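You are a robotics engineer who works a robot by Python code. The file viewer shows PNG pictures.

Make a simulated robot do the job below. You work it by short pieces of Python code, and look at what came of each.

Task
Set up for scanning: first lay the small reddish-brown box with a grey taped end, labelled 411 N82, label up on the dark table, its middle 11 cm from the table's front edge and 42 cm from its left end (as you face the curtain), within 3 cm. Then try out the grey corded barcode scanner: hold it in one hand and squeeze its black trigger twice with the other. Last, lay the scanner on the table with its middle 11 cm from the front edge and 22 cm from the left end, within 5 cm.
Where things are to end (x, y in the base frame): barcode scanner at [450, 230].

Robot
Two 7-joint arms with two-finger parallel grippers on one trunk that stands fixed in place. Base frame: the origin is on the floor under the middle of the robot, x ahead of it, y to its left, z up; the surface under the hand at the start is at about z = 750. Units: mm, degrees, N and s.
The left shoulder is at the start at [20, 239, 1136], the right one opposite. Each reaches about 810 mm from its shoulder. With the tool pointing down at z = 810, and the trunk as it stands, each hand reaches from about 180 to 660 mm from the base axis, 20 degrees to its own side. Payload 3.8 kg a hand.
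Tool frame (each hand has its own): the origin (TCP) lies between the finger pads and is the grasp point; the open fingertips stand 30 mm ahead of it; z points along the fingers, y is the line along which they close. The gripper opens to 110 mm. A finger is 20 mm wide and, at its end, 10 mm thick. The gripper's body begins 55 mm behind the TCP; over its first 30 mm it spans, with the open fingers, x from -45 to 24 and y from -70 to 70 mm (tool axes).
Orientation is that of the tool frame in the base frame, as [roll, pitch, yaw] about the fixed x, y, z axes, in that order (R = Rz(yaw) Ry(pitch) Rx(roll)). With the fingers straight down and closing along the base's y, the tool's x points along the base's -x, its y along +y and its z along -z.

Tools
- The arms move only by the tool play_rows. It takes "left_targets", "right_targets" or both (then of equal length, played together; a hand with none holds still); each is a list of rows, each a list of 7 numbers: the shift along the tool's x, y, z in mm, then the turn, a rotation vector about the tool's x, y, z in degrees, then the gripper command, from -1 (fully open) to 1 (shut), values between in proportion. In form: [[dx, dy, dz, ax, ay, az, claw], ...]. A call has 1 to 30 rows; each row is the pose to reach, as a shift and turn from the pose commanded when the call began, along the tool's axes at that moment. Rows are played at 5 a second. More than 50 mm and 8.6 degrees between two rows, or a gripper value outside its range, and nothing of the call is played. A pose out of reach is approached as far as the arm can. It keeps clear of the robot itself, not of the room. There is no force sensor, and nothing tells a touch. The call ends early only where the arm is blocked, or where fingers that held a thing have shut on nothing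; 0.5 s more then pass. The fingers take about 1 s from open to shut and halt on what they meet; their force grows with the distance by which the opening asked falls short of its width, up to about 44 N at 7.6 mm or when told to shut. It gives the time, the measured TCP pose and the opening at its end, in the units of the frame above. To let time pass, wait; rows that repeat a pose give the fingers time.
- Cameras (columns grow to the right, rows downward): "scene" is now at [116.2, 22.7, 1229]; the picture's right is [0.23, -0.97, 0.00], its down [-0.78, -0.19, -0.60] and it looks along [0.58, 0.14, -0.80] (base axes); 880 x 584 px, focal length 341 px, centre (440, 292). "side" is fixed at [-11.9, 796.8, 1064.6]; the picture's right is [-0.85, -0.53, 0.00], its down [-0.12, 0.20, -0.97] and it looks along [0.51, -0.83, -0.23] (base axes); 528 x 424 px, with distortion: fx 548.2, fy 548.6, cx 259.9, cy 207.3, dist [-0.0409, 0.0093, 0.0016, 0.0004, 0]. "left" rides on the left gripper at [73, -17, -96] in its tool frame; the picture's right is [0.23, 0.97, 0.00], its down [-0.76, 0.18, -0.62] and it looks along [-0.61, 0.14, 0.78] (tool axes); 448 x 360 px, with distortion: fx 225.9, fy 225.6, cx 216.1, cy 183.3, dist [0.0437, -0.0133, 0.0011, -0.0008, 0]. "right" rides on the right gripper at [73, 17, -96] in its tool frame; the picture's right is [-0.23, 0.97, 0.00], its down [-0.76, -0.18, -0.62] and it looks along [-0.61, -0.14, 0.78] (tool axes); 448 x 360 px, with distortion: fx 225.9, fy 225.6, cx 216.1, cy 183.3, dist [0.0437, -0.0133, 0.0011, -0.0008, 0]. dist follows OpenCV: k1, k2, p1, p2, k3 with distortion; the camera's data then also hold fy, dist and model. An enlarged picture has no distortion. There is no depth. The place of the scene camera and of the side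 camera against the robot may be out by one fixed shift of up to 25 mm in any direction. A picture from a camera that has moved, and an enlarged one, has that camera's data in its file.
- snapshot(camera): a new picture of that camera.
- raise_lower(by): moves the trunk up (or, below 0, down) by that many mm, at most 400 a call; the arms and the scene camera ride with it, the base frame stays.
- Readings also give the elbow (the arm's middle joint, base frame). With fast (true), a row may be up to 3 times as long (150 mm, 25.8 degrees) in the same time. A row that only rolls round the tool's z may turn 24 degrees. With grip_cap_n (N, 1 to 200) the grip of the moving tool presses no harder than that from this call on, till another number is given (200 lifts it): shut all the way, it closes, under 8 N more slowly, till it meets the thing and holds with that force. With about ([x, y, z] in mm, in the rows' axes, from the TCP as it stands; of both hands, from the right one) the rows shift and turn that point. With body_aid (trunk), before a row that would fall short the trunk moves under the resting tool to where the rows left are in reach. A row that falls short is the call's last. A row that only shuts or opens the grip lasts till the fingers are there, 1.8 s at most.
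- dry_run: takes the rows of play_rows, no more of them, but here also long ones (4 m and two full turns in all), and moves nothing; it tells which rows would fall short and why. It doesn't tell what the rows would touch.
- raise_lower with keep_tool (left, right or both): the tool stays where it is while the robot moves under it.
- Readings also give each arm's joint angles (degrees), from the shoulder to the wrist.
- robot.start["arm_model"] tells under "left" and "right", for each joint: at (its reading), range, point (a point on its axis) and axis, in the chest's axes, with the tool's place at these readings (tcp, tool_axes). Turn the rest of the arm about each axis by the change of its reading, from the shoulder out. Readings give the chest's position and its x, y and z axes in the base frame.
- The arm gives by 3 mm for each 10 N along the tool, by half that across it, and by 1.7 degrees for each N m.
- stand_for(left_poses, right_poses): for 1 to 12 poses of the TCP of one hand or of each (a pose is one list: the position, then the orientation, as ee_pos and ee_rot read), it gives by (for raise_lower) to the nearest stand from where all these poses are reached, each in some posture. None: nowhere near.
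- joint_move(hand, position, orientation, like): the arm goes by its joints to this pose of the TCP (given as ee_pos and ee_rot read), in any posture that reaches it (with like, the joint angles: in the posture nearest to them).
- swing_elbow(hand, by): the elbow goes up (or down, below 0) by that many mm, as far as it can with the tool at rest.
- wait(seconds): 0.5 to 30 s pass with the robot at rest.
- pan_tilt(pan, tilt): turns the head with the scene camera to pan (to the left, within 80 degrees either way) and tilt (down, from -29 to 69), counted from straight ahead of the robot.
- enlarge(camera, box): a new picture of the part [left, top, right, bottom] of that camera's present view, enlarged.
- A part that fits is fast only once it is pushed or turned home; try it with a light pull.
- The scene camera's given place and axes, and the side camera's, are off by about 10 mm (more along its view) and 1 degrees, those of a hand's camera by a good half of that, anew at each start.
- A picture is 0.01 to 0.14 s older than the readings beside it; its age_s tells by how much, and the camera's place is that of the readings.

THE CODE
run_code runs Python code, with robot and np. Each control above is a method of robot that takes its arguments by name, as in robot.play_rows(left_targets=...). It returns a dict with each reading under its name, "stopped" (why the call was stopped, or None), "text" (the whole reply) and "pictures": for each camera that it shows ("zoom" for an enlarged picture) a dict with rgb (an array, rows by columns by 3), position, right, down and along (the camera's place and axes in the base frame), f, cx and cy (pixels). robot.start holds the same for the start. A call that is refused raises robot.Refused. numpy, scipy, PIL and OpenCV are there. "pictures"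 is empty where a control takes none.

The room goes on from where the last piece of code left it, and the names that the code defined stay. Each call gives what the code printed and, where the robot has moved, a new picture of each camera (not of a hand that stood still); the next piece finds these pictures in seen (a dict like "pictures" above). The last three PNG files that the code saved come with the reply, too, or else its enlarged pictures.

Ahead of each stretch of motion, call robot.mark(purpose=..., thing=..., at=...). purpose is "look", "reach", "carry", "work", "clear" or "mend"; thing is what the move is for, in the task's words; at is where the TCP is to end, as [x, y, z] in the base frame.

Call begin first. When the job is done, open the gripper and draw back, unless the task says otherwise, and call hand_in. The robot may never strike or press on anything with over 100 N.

Request:
begin()

```text
The code runs in /workdir/runs/start0.
time: 0.0
left_ee_pos: [458.0, 362.9, 983.5]
left_ee_rot: [180.0, 0.0, -180.0]
left_width: 110.1
left_joint angles: [84.6, 61.0, -76.2, 96.7, -91.6, 99.3, -144.8]
left_elbow: [199.6, 507.7, 1126.3]
right_ee_pos: [486.3, -13.8, 994.9]
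right_ee_rot: [-180.0, 0.0, 179.9]
right_width: 110.2
right_joint angles: [90.9, 11.3, -82.6, 77.8, -90.7, 97.6, -113.3]
right_elbow: [342.4, -271.1, 1145.2]
trunk travel left (down, up): [-233.0, 337.0]
chest position: [1.0, -0.5, 1135.5]
chest axes: [[1.0, -0.0002, 0.0], [0.0002, 1.0, 0.0], [0.0, 0.0, 1.0]]
head pan, tilt: [13.4, 53.3]
at 0 s; pictures: scene, right, left, side
```

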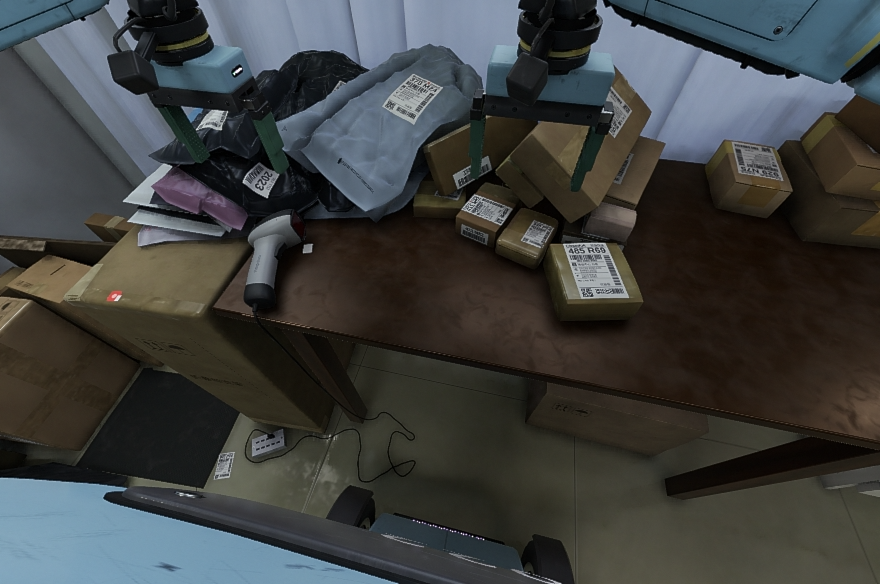

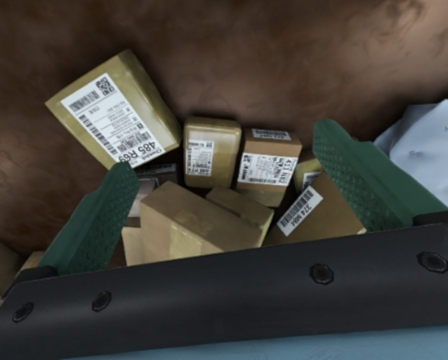

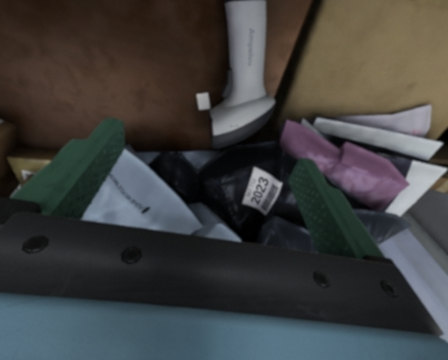

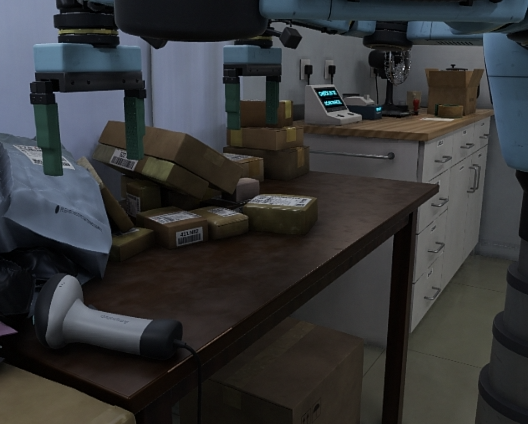

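```python
import json
from PIL import Image
print(robot.start.keys())
for k,v in robot.start['pictures'].items():
    print(k, {a:(b if a!='rgb' else b.shape) for a,b in v.items()})
print(robot.start['arm_model'])
z1=robot.enlarge(camera='scene', box=[200,180,350,330])
z2=robot.enlarge(camera='scene', box=[420,150,660,330])
z3=robot.enlarge(camera='right', box=[160,90,340,230])
for z in (z1,z2,z3): print({a:(b if a!='rgb' else b.shape) for a,b in z['pictures']['zoom'].items()})
```

```text
dict_keys(['stopped', 'text', 'time', 'left_ee_pos', 'left_ee_rot', 'left_width', 'left_joint angles', 'left_elbow', 'right_ee_pos', 'right_ee_rot', 'right_width', 'right_joint angles', 'right_elbow', 'trunk travel left (down, up)', 'chest position', 'chest axes', 'head pan, tilt', 'pictures', 'arm_model'])
scene {'position': array([ 116.2,   22.7, 1229. ]), 'right': array([ 0.2315, -0.9728,  0.    ]), 'down': array([-0.7798, -0.1856, -0.5978]), 'along': array([ 0.5816,  0.1384, -0.8016]), 'f': 341.0, 'cx': 440.0, 'cy': 292.0, 'age_s': 0.05, 'rgb': (584, 880, 3)}
right {'position': array([ 412.9,    1.9, 1091. ]), 'right': array([2.306e-01, 9.731e-01, 5.000e-04]), 'down': array([ 0.7607, -0.1806,  0.6235]), 'along': array([ 0.6069, -0.1433, -0.7818]), 'f': 225.9, 'cx': 216.1, 'cy': 183.3, 'fy': 225.6, 'dist': array([ 0.0437, -0.0133,  0.0011, -0.0008,  0.    ]), 'model': 'radial', 'age_s': 0.031, 'rgb': (360, 448, 3)}
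left {'position': array([ 385.5,  346.6, 1078.4]), 'right': array([-2.261e-01,  9.742e-01,  3.000e-04]), 'down': array([0.7627, 0.1768, 0.6221]), 'along': array([ 0.606 ,  0.1409, -0.7829]), 'f': 225.9, 'cx': 216.1, 'cy': 183.3, 'fy': 225.6, 'dist': array([ 0.0437, -0.0133,  0.0011, -0.0008,  0.    ]), 'model': 'radial', 'age_s': 0.044, 'rgb': (360, 448, 3)}
side {'position': array([ -11.9,  796.8, 1064.6]), 'right': array([-0.85  , -0.5268,  0.    ]), 'down': array([-0.1228,  0.1982, -0.9724]), 'along': array([ 0.5123, -0.8265, -0.2332]), 'f': 548.2, 'cx': 259.9, 'cy': 207.3, 'fy': 548.6, 'dist': array([-0.0409,  0.0093,  0.0016,  0.0004,  0.    ]), 'model': 'radial', 'age_s': 0.094, 'rgb': (424, 528, 3)}
{'left': {'at': [84.62, 61.04, -76.24, 96.65, -91.55, 99.28, -144.79], 'range': [[-66.0, 170.0], [-23.0, 147.0], [-147.0, 147.0], [2.0, 144.0], [-164.0, 164.0], [-115.0, 115.0], [-172.0, 172.0]], 'point': [[20.0, 169.8, 0.0], [20.0, 238.8, 0.0], [66.6, 323.4, -4.4], [201.1, 507.0, -10.0], [295.1, 476.9, 4.6], [458.3, 361.9, 37.2], [458.3, 361.9, -17.8]], 'axis': [[0.0, -1.0, 0.0], [0.0938, 0.0, 0.9956], [-0.4821, -0.875, 0.0454], [0.1161, -0.1152, -0.9865], [-0.8067, 0.5685, -0.1614], [0.5761, 0.8174, -0.0002], [0.0001, 0.0001, 1.0]], 'slides': [False, False, False, False, False, False, False], 'tcp': [458.3, 361.9, -152.8], 'tool_axes': [[-1.0, -0.0006, 0.0001], [-0.0006, 1.0, -0.0001], [-0.0001, -0.0001, -1.0]]}, 'right': {'at': [90.94, 11.29, -82.59, 77.84, -90.68, 97.64, -113.35], 'range': [[-66.0, 170.0], [-23.0, 147.0], [-147.0, 147.0], [2.0, 144.0], [-164.0, 164.0], [-115.0, 115.0], [-172.0, 172.0]], 'point': [[20.0, -169.8, 0.0], [20.0, -238.8, 0.0], [114.8, -257.7, 1.6], [341.8, -273.1, 9.1], [406.5, -198.3, 21.4], [486.3, -14.2, 48.2], [486.2, -14.2, -6.8]],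 'axis': [[0.0, -1.0, 0.0], [0.0165, 0.0, -0.9999], [0.9805, -0.1957, 0.0161], [-0.0416, -0.1265, 0.9911], [0.3941, 0.9094, 0.1326], [-0.9175, 0.3976, 0.0003], [-0.0004, -0.0002, -1.0]], 'slides': [False, False, False, False, False, False, False], 'tcp': [486.2, -14.3, -141.8], 'tool_axes': [[-1.0, 0.0014, 0.0004], [0.0014, 1.0, -0.0002], [-0.0004, -0.0002, -1.0]]}}
{'position': array([ 116.2,   22.7, 1229. ]), 'right': array([ 0.2315, -0.9728,  0.    ]), 'down': array([-0.7798, -0.1856, -0.5978]), 'along': array([ 0.5816,  0.1384, -0.8016]), 'f': 1327.7, 'cx': 1082.4, 'cy': 436.1, 'age_s': 0.05, 'rgb': (584, 880, 3)}
{'position': array([ 116.2,   22.7, 1229. ]), 'right': array([ 0.2315, -0.9728,  0.    ]), 'down': array([-0.7798, -0.1856, -0.5978]), 'along': array([ 0.5816,  0.1384, -0.8016]), 'f': 1106.4, 'cx': 115.6, 'cy': 460.7, 'age_s': 0.05, 'rgb': (584, 880, 3)}
{'position': array([ 412.9,    1.9, 1091. ]), 'right': array([2.306e-01, 9.731e-01, 5.000e-04]), 'down': array([ 0.7607, -0.1806,  0.6235]), 'along': array([ 0.6069, -0.1433, -0.7818]), 'f': 566.8, 'cx': 140.2, 'cy': 237.1, 'age_s': 0.031, 'rgb': (358, 448, 3)}
at 0 s; pictures: 002_zoom.png, 003_zoom.png, 004_zoom.png
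```

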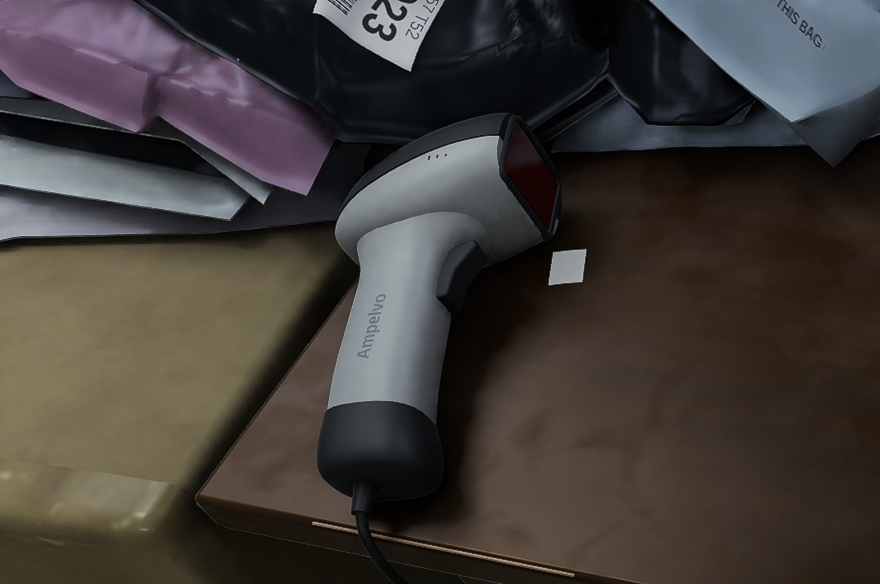

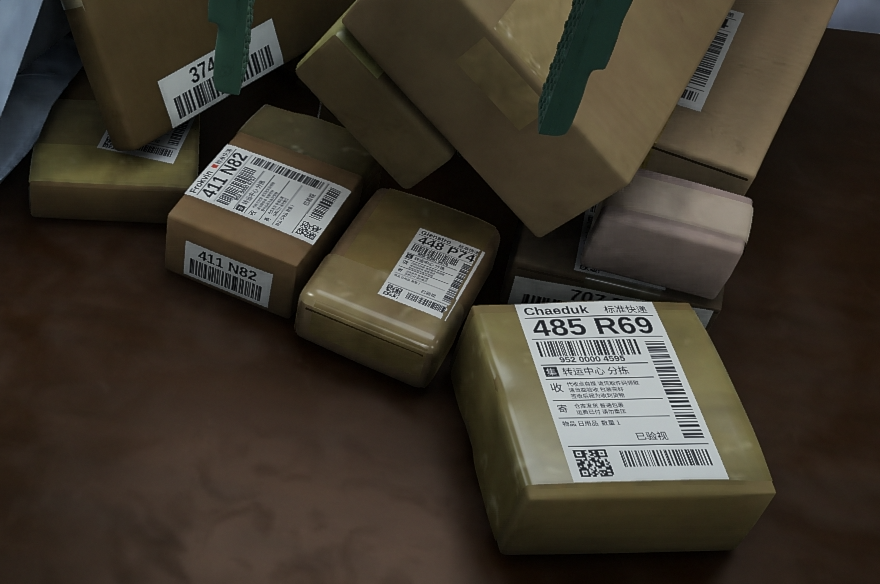

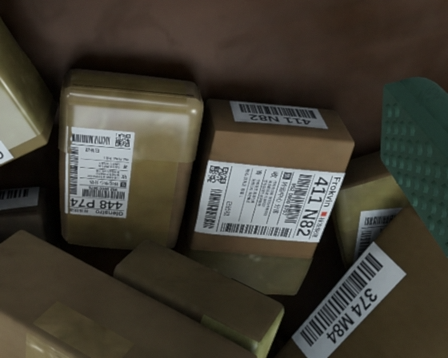

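```python
import cv2
from scipy.spatial.transform import Rotation as Rot
def ray(p,u,v):
    fy=p.get('fy',p['f'])
    if 'dist' in p and p['dist'] is not None:
        K=np.array([[p['f'],0,p['cx']],[0,fy,p['cy']],[0,0,1]])
        x,y=cv2.undistortPoints(np.array([[[u,v]]],float),K,np.array(p['dist'],float))[0,0]
    else:
        x=(u-p['cx'])/p['f']; y=(v-p['cy'])/fy
    d=x*np.array(p['right'])+y*np.array(p['down'])+np.array(p['along'])
    return np.array(p['position'],float), d/np.linalg.norm(d)
def onz(p,u,v,z):
    o,d=ray(p,u,v); return o+d*(z-o[2])/d[2]
def proj(p,X):
    X=np.atleast_2d(X)-p['position']
    c=np.c_[X@p['right'],X@p['down'],X@p['along']]
    fy=p.get('fy',p['f'])
    K=np.array([[p['f'],0,p['cx']],[0,fy,p['cy']],[0,0,1]])
    d=np.array(p['dist'],float) if 'dist' in p else np.zeros(5)
    return cv2.projectPoints(c,np.zeros(3),np.zeros(3),K,d)[0][:,0,:]
def tri(obs):
    A=np.zeros((3,3));b=np.zeros(3);R=[]
    for p,u,v in obs:
        o,d=ray(p,u,v);M=np.eye(3)-np.outer(d,d);A+=M;b+=M@o;R.append((o,M))
    X=np.linalg.solve(A,b)
    return X.round(1),[round(float(np.linalg.norm(M@(X-o))),1) for o,M in R]
def zoom(cam,box): return robot.enlarge(camera=cam,box=box)['pictures']['zoom']
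def save(p,name,s=1,gamma=1.0):
    im=p['rgb'] if isinstance(p,dict) else p
    im=(255*(im/255.)**gamma).astype(np.uint8)
    I=Image.fromarray(im)
    if s!=1: I=I.resize((int(I.width*s),int(I.height*s)),Image.LANCZOS)
    I.save(name)
S0=robot.start['pictures']
za=zoom('scene',[420,160,570,260])
zb=zoom('right',[220,115,325,215])
zc=zoom('side',[100,170,260,280])
save(za,'a.png',1.5,0.7);save(zb,'b.png',2,0.7);save(zc,'c.png',2,0.7)
for z in (za,zb,zc): print({a:(b if a!='rgb' else b.shape) for a,b in z.items()})
```

```text
{'position': array([ 116.2,   22.7, 1229. ]), 'right': array([ 0.2315, -0.9728,  0.    ]), 'down': array([-0.7798, -0.1856, -0.5978]), 'along': array([ 0.5816,  0.1384, -0.8016]), 'f': 1991.5, 'cx': 118.8, 'cy': 770.9, 'age_s': 0.05, 'rgb': (584, 880, 3)}
{'position': array([ 412.9,    1.9, 1091. ]), 'right': array([2.306e-01, 9.731e-01, 5.000e-04]), 'down': array([ 0.7607, -0.1806,  0.6235]), 'along': array([ 0.6069, -0.1433, -0.7818]), 'f': 809.9, 'cx': 23.3, 'cy': 244.5, 'age_s': 0.031, 'rgb': (358, 448, 3)}
{'position': array([ -11.9,  796.8, 1064.6]), 'right': array([-0.85  , -0.5268,  0.    ]), 'down': array([-0.1228,  0.1982, -0.9724]), 'along': array([ 0.5123, -0.8265, -0.2332]), 'f': 1801.7, 'cx': 527.7, 'cy': 154.4, 'age_s': 0.094, 'rgb': (425, 528, 3)}
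at 0 s; pictures: a.png, b.png, c.png
```

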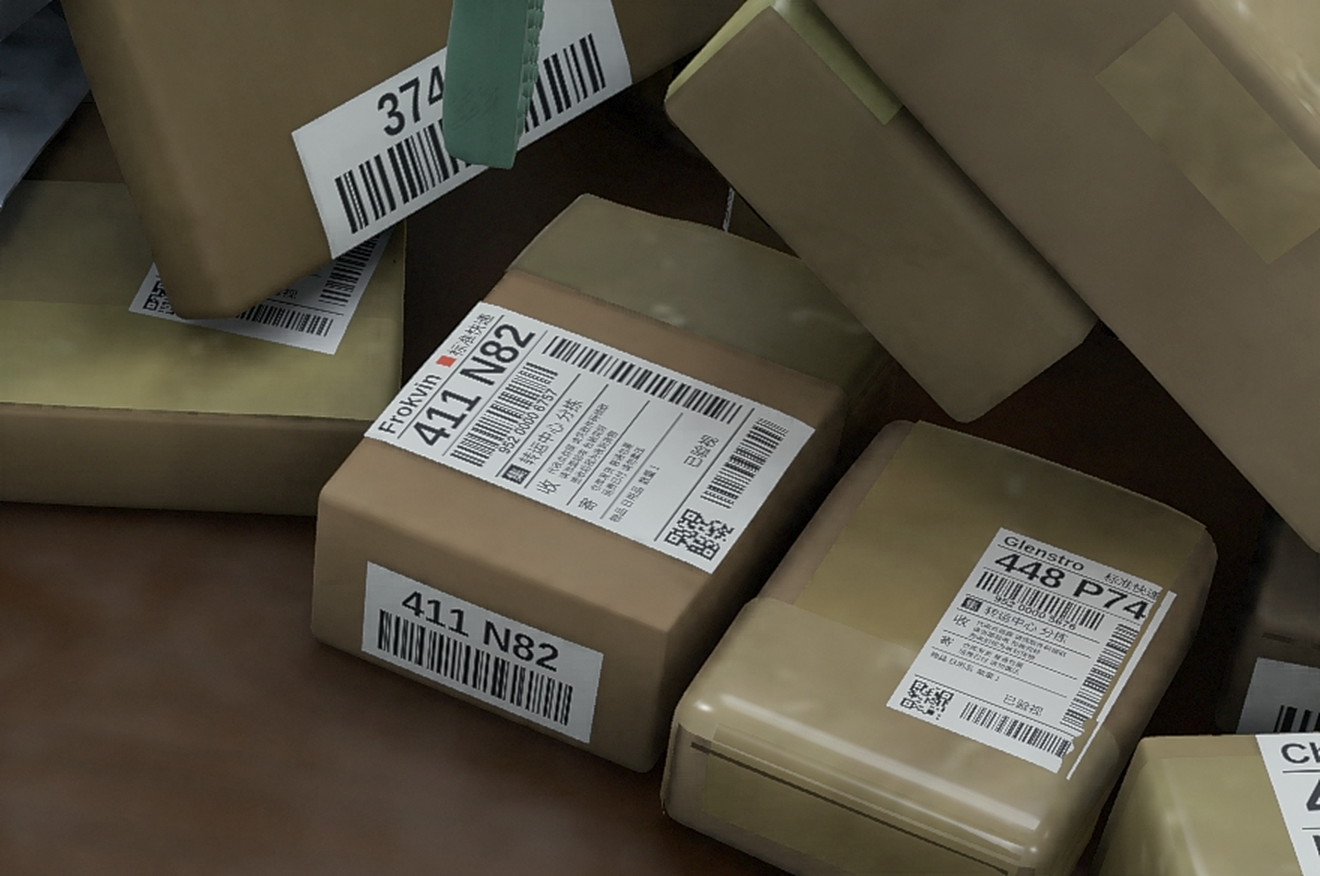

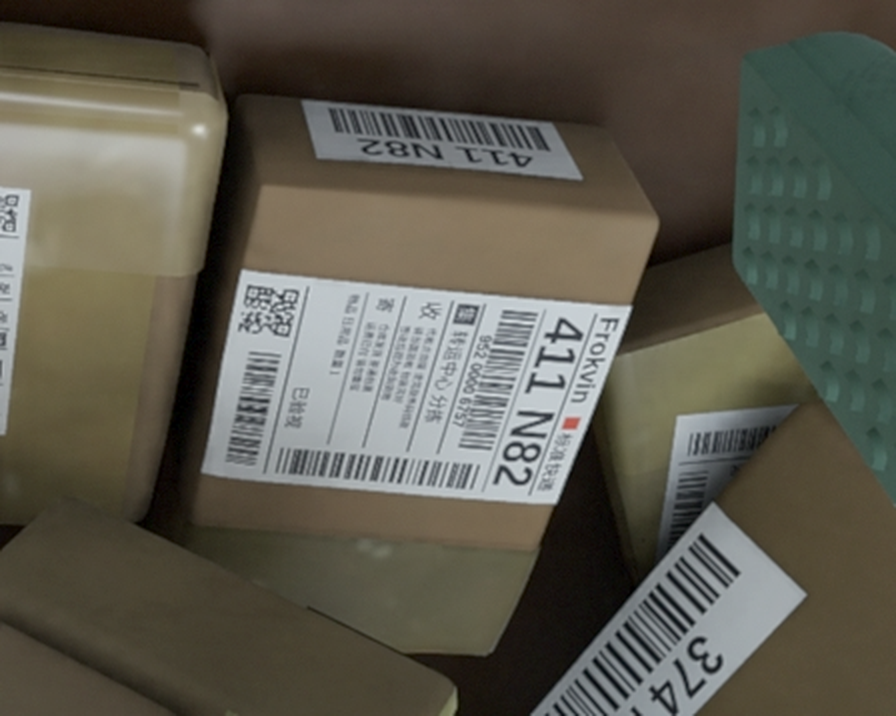

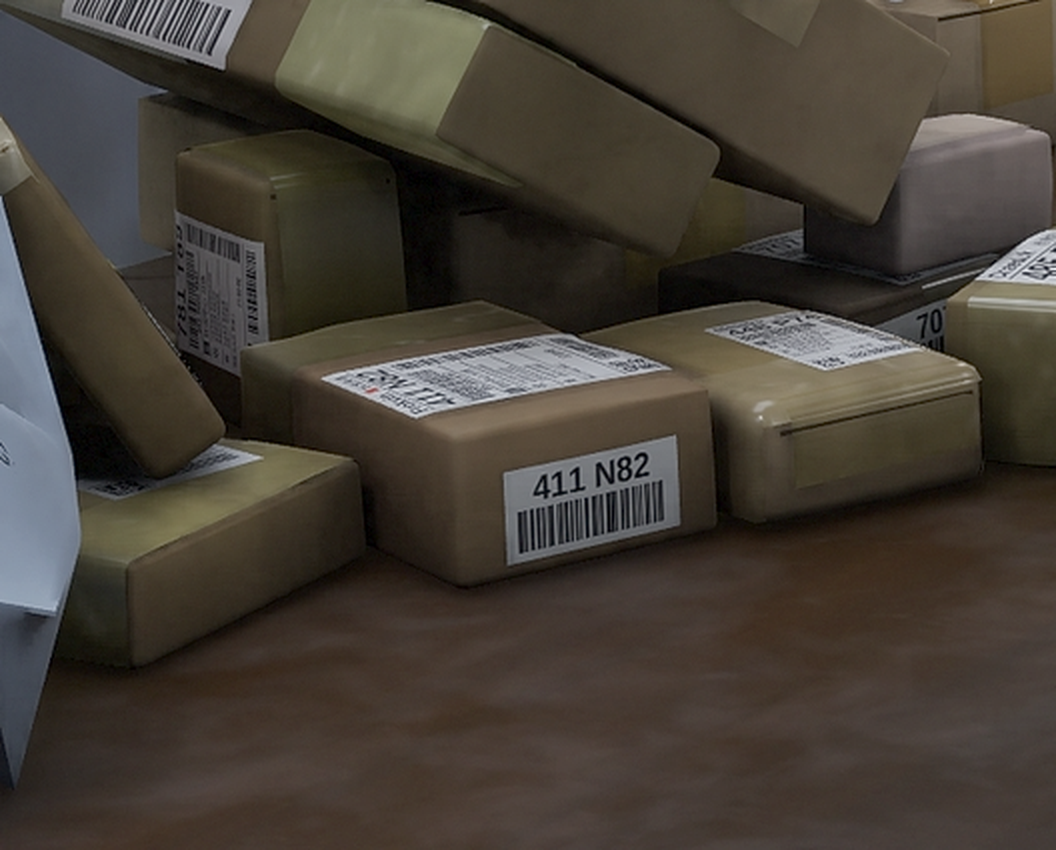

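```python
def dp(u,v,s): return ((u+0.5)/s-0.5,(v+0.5)/s-0.5)
P={'L1':((364,436),(632,306),(411,418)),'L2':((481,302),(556,504),(321,378)),'L3':((814,429),(202,473),(572,335)),'L4':((711,573),(242,269),(671,369)),
'F1':((368,562),(583,179),(504,472)),'F2':((603,655),(317,158),(677,435)),'F3':((589,743),(302,100),(680,526)),'F4':((362,649),(553,124),(508,565)),
'tnl':((320,493),(658,220),(450,437)),'tnr':((668,632),(261,186),(708,388)),'bnl':((313,635),(604,127),(463,587)),'bnr':((648,772),(238,96),(716,527)),'tfl':((585,194),(492,654),(241,349))}
for k,(a,b,c) in P.items():
    o=[(za,*dp(*a,1.5)),(zb,*dp(*b,2)),(zc,*dp(*c,2))]
    print(k,tri(o),tri(o[:2]))
zd=zoom('scene',[225,200,335,320])
ze=zoom('left',[170,0,320,160])
zf=zoom('side',[20,260,210,410])
save(zd,'a.png',1.5,0.7);save(ze,'b.png',2.5,0.7);save(zf,'c.png',2,0.7)
```

```text
L1 (array([622.6,  92. , 805.3]), [9.8, 13.6, 7.4]) (array([627.1,  92.6, 795.2]), [11.2, 11.2])
L2 (array([672.3,  74.5, 806.1]), [10.6, 13.9, 6.6]) (array([678.6,  74.9, 795.9]), [11.8, 11.8])
L3 (array([643.6,  -2.5, 807.7]), [10.2, 14.4, 6.7]) (array([616.3,  -2.8, 831. ]), [11.3, 11.3])
L4 (array([593.7,  14. , 807.7]), [9.5, 14.0, 7.2]) (array([578.3,  12.4, 820.9]), [11.0, 11.0])
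F1 (array([596.6,  85.4, 793.4]), [9.8, 13.3, 6.8]) (array([597.7,  85.2, 787. ]), [11.2, 11.2])
F2 (array([578.4,  32.5, 795.1]), [9.6, 13.4, 6.6]) (array([569.8,  30.8, 801.1]), [11.1, 11.1])
F3 (array([578. ,  32.7, 769.3]), [9.5, 13.4, 6.5]) (array([568.8,  30.8, 776.9]), [11.0, 11.0])
F4 (array([596.5,  85.4, 767.9]), [9.9, 13.2, 6.4]) (array([596.1,  84.8, 763.4]), [11.2, 11.2])
tnl (array([603.7,  97.8, 804.2]), [9.8, 13.7, 7.5]) (array([607.3,  98.4, 794.5]), [11.2, 11.2])
tnr (array([576.2,  20.4, 806.2]), [9.4, 13.6, 6.9]) (array([564.9,  18.7, 815.4]), [10.9, 10.9])
bnl (array([602.2,  97.4, 763.9]), [10.0, 13.4, 6.4]) (array([602.9,  97.2, 758. ]), [11.3, 11.3])
bnr (array([575.4,  19.4, 766.3]), [9.3, 13.4, 6.5]) (array([564.5,  17.8, 776.6]), [10.8, 10.8])
tfl (array([719.2,  57.7, 804.7]), [10.9, 14.2, 6.6]) (array([721. ,  57.1, 799. ]), [12.2, 12.2])
at 0 s; pictures: a.png, b.png, c.png
```

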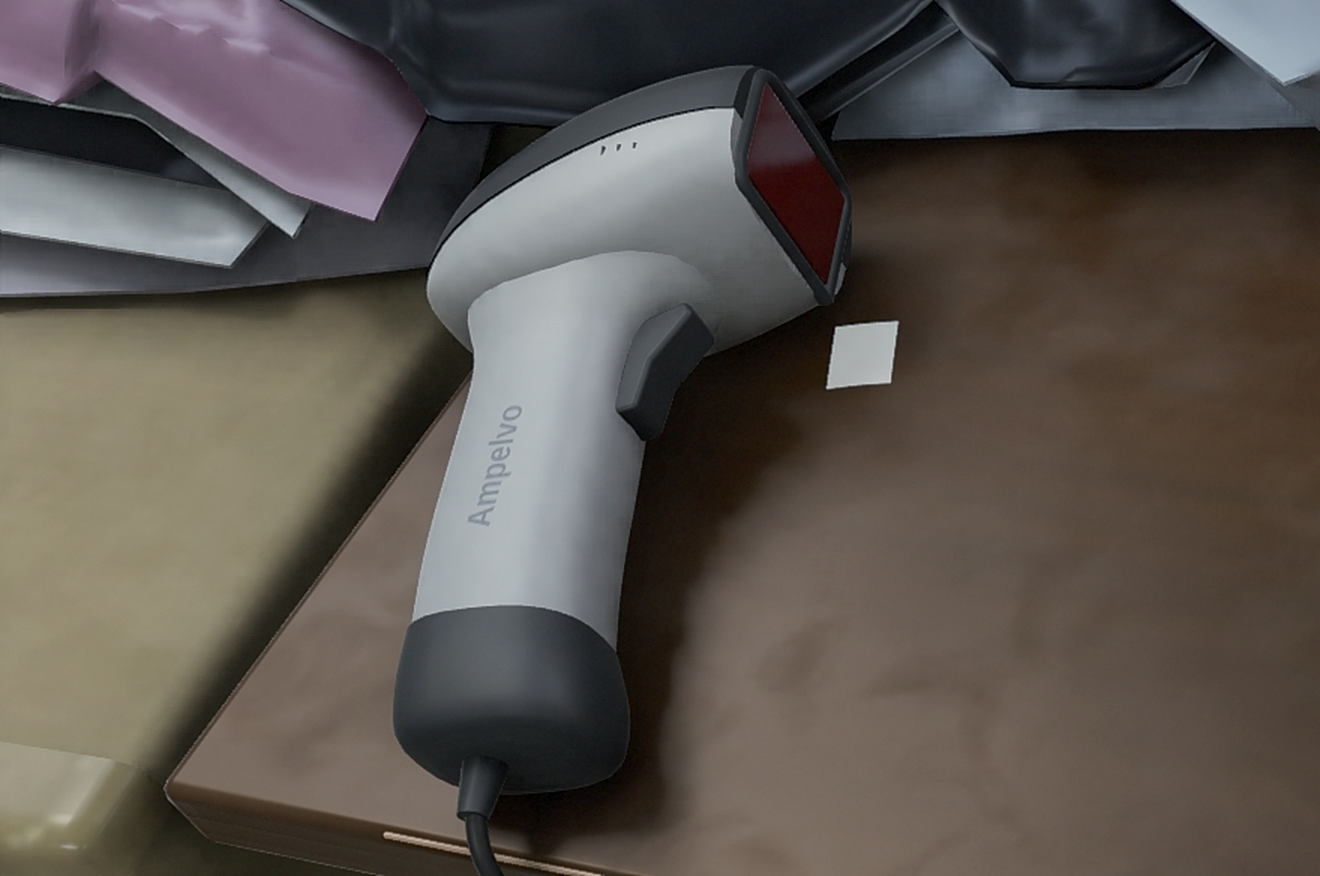

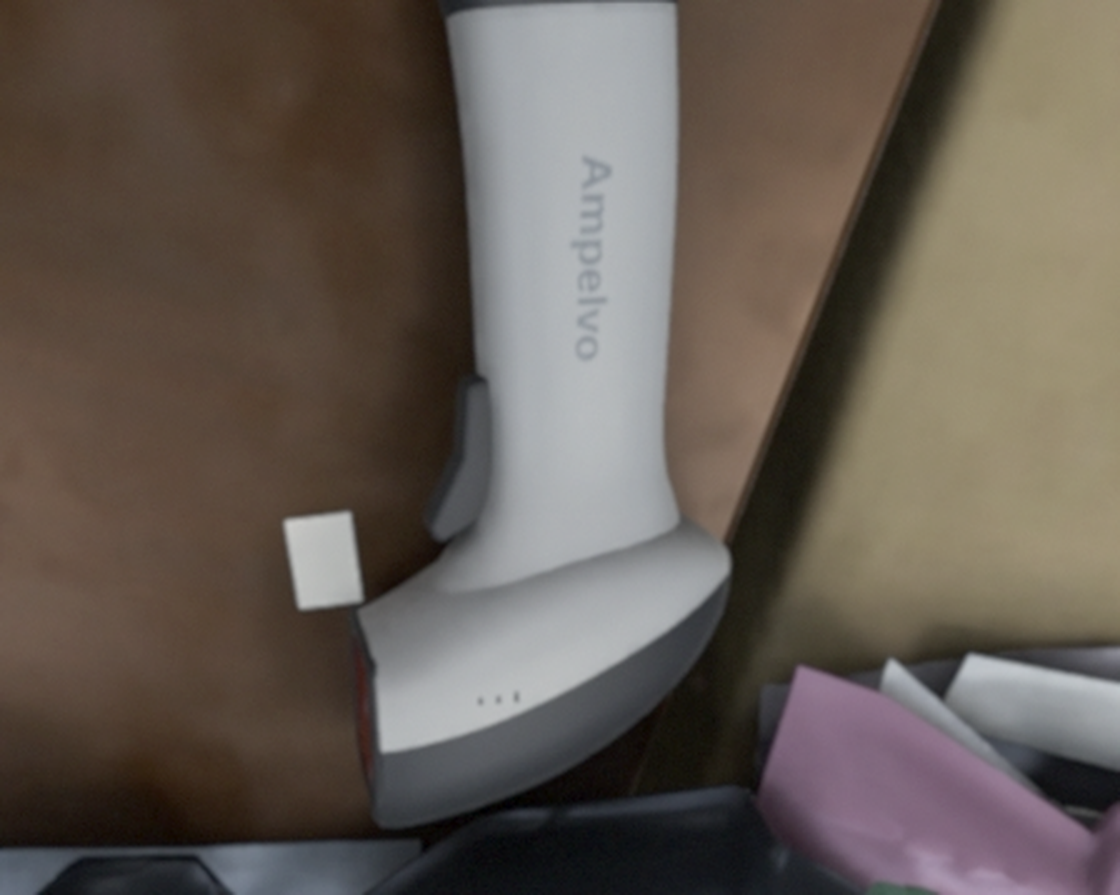

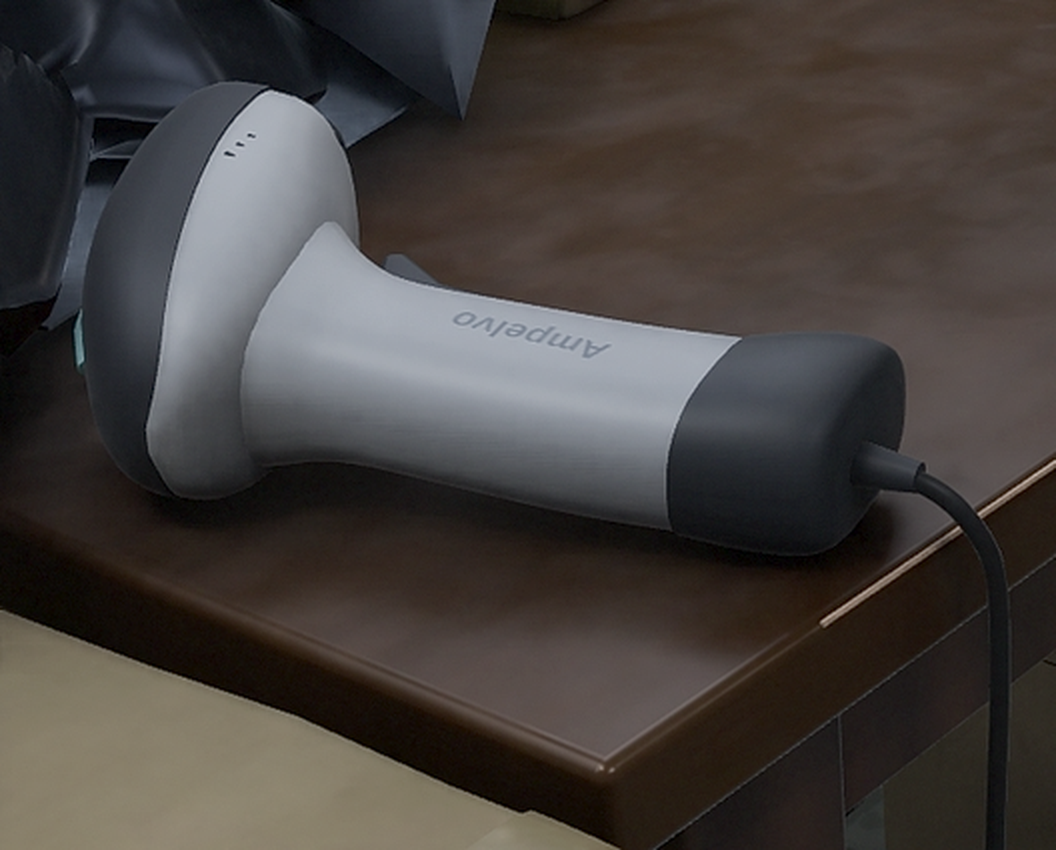

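```python
zg=zoom('scene',[140,70,310,183])
zh=zoom('scene',[455,80,635,200])
zi=zoom('side',[20,60,170,180])
zj=zoom('side',[205,55,305,135])
save(zg,'a.png',1.5,0.6);save(zh,'b.png',1.5,0.6)
save(np.hstack([zi['rgb'][:420],zj['rgb'][:420]]),'c.png',1.8,0.6)
print(zi['rgb'].shape,zj['rgb'].shape)
```

```text
(425, 528, 3) (425, 528, 3)
at 0 s; pictures: a.png, b.png, c.png
```

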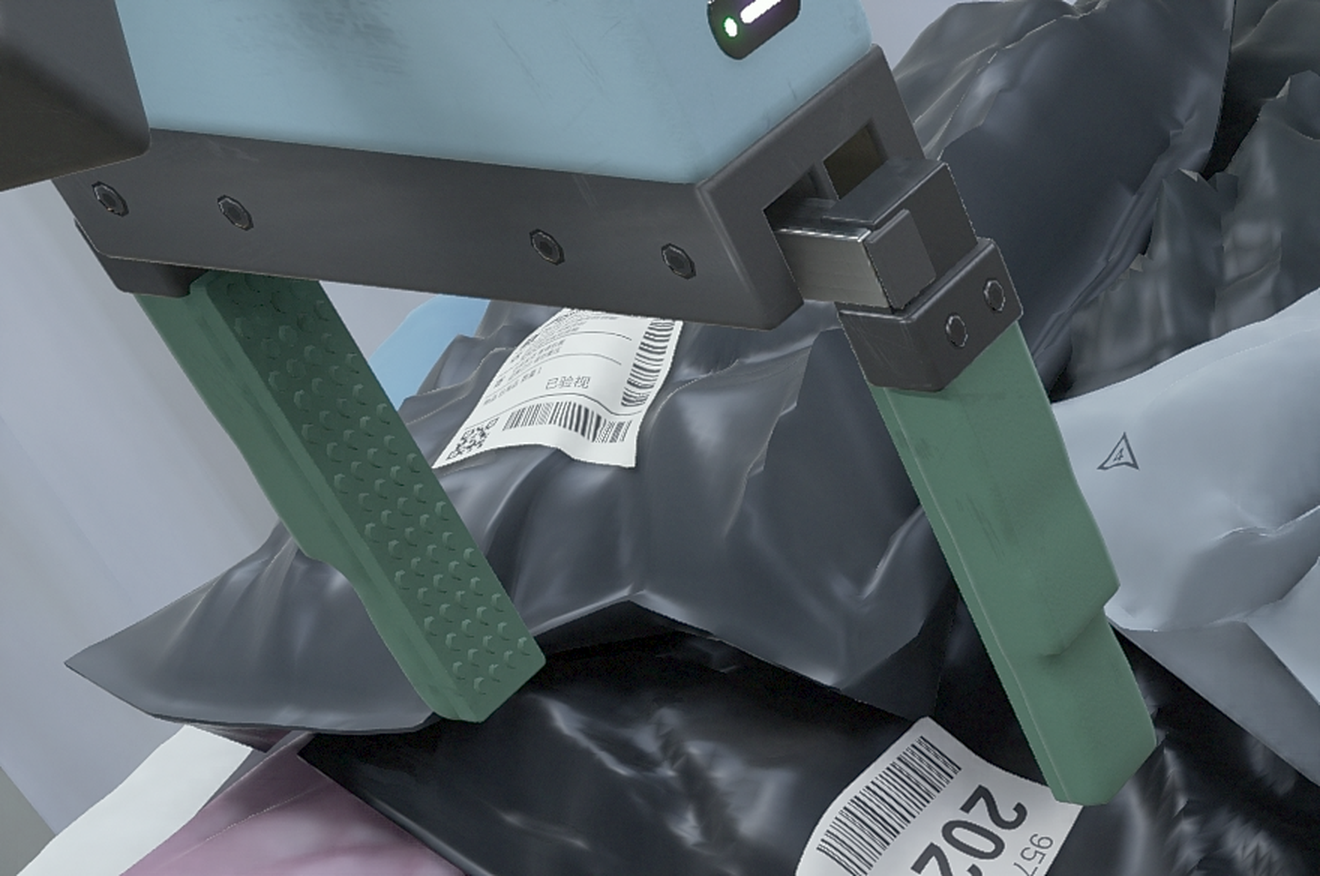

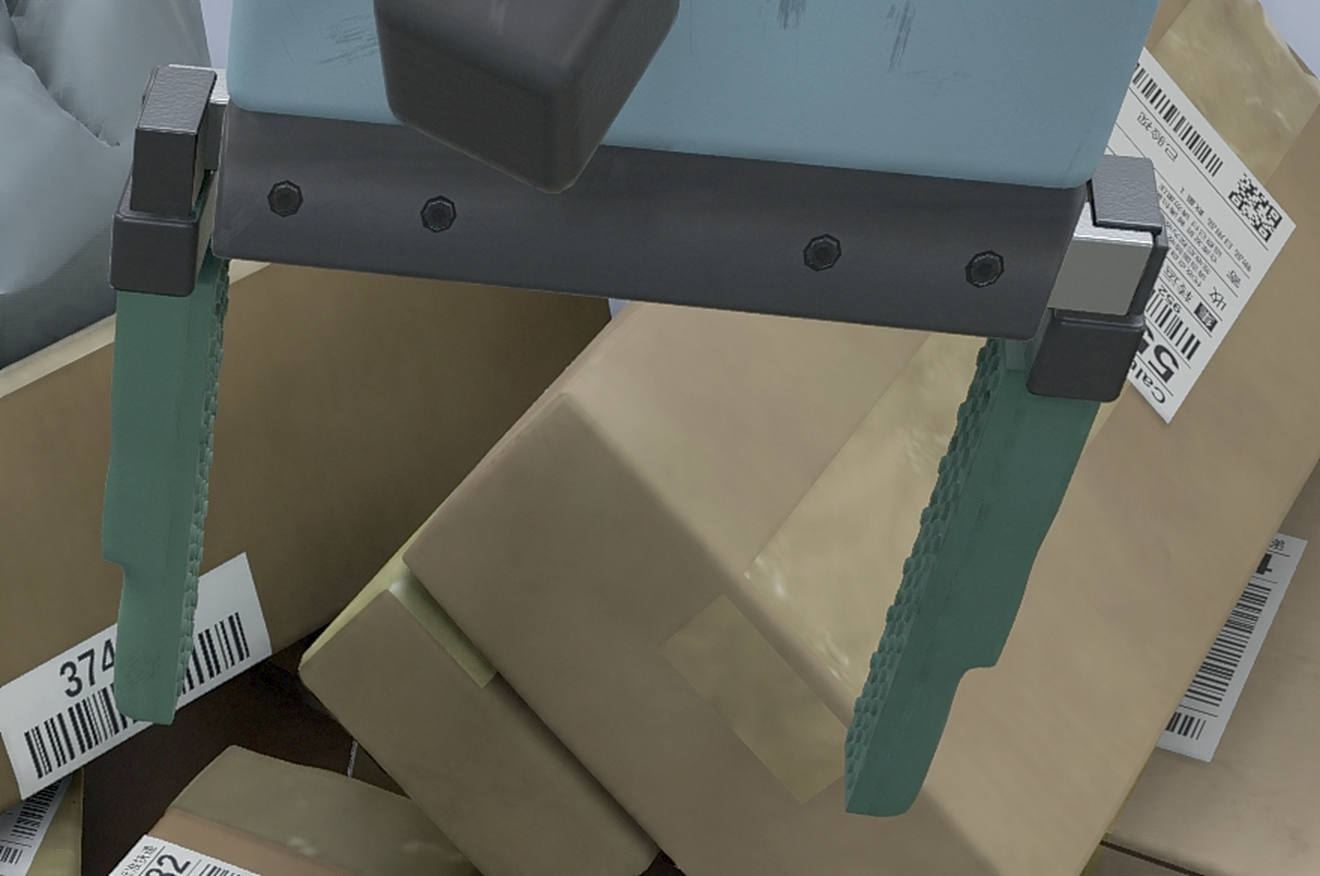

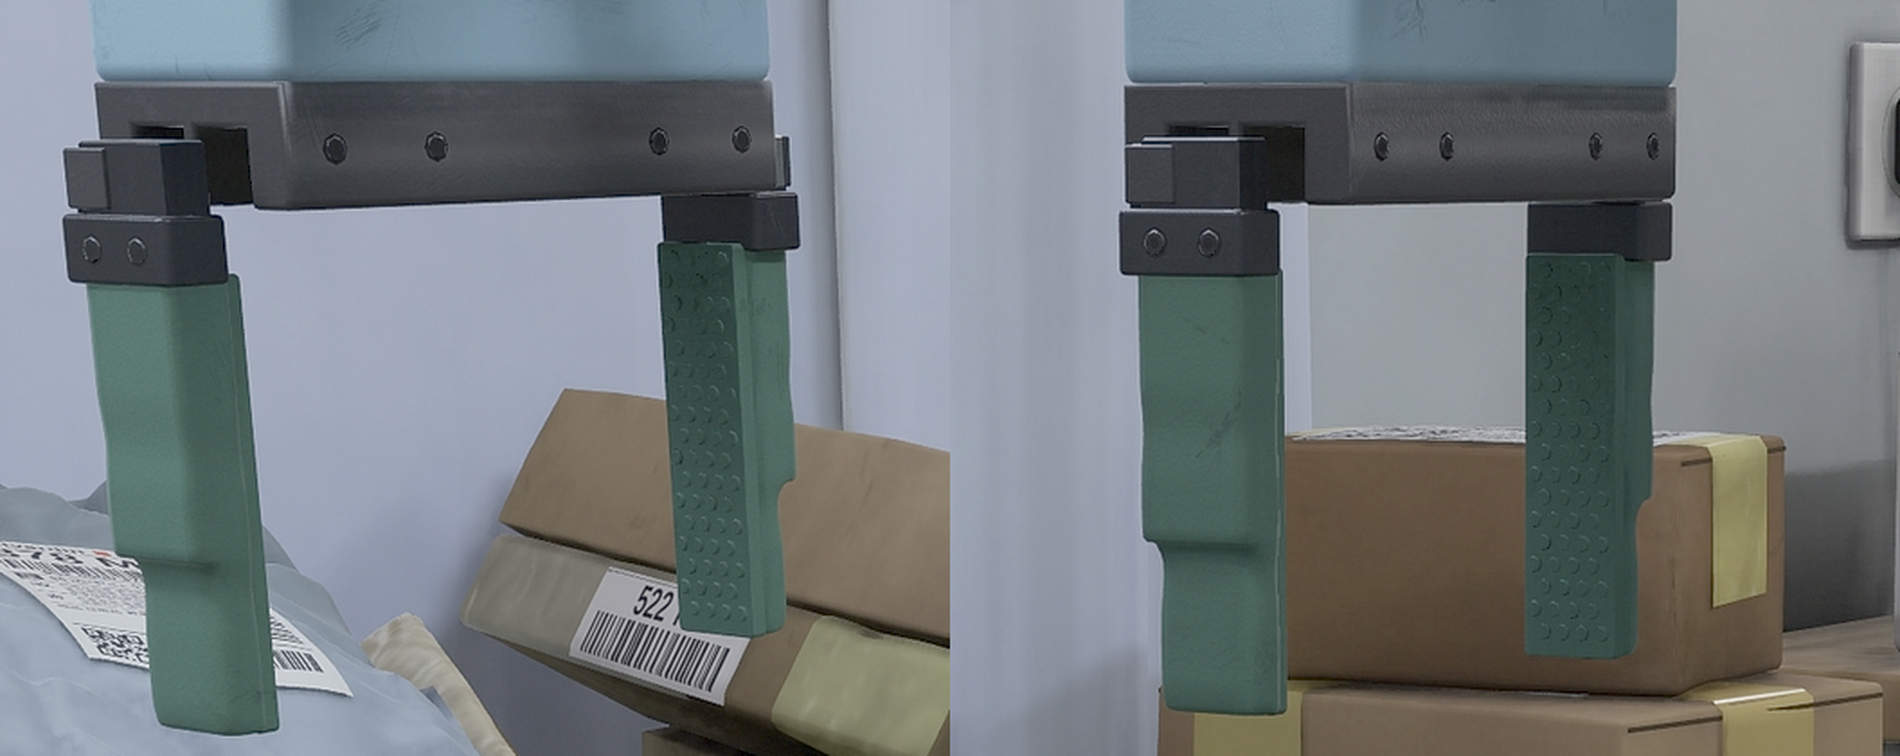

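```python
save(S0['left'],'a.png',3,0.55);save(S0['right'],'b.png',3,0.55)
save(S0['scene'],'c.png',2,0.6)
```

```text
at 0 s; pictures: a.png, b.png, c.png
```

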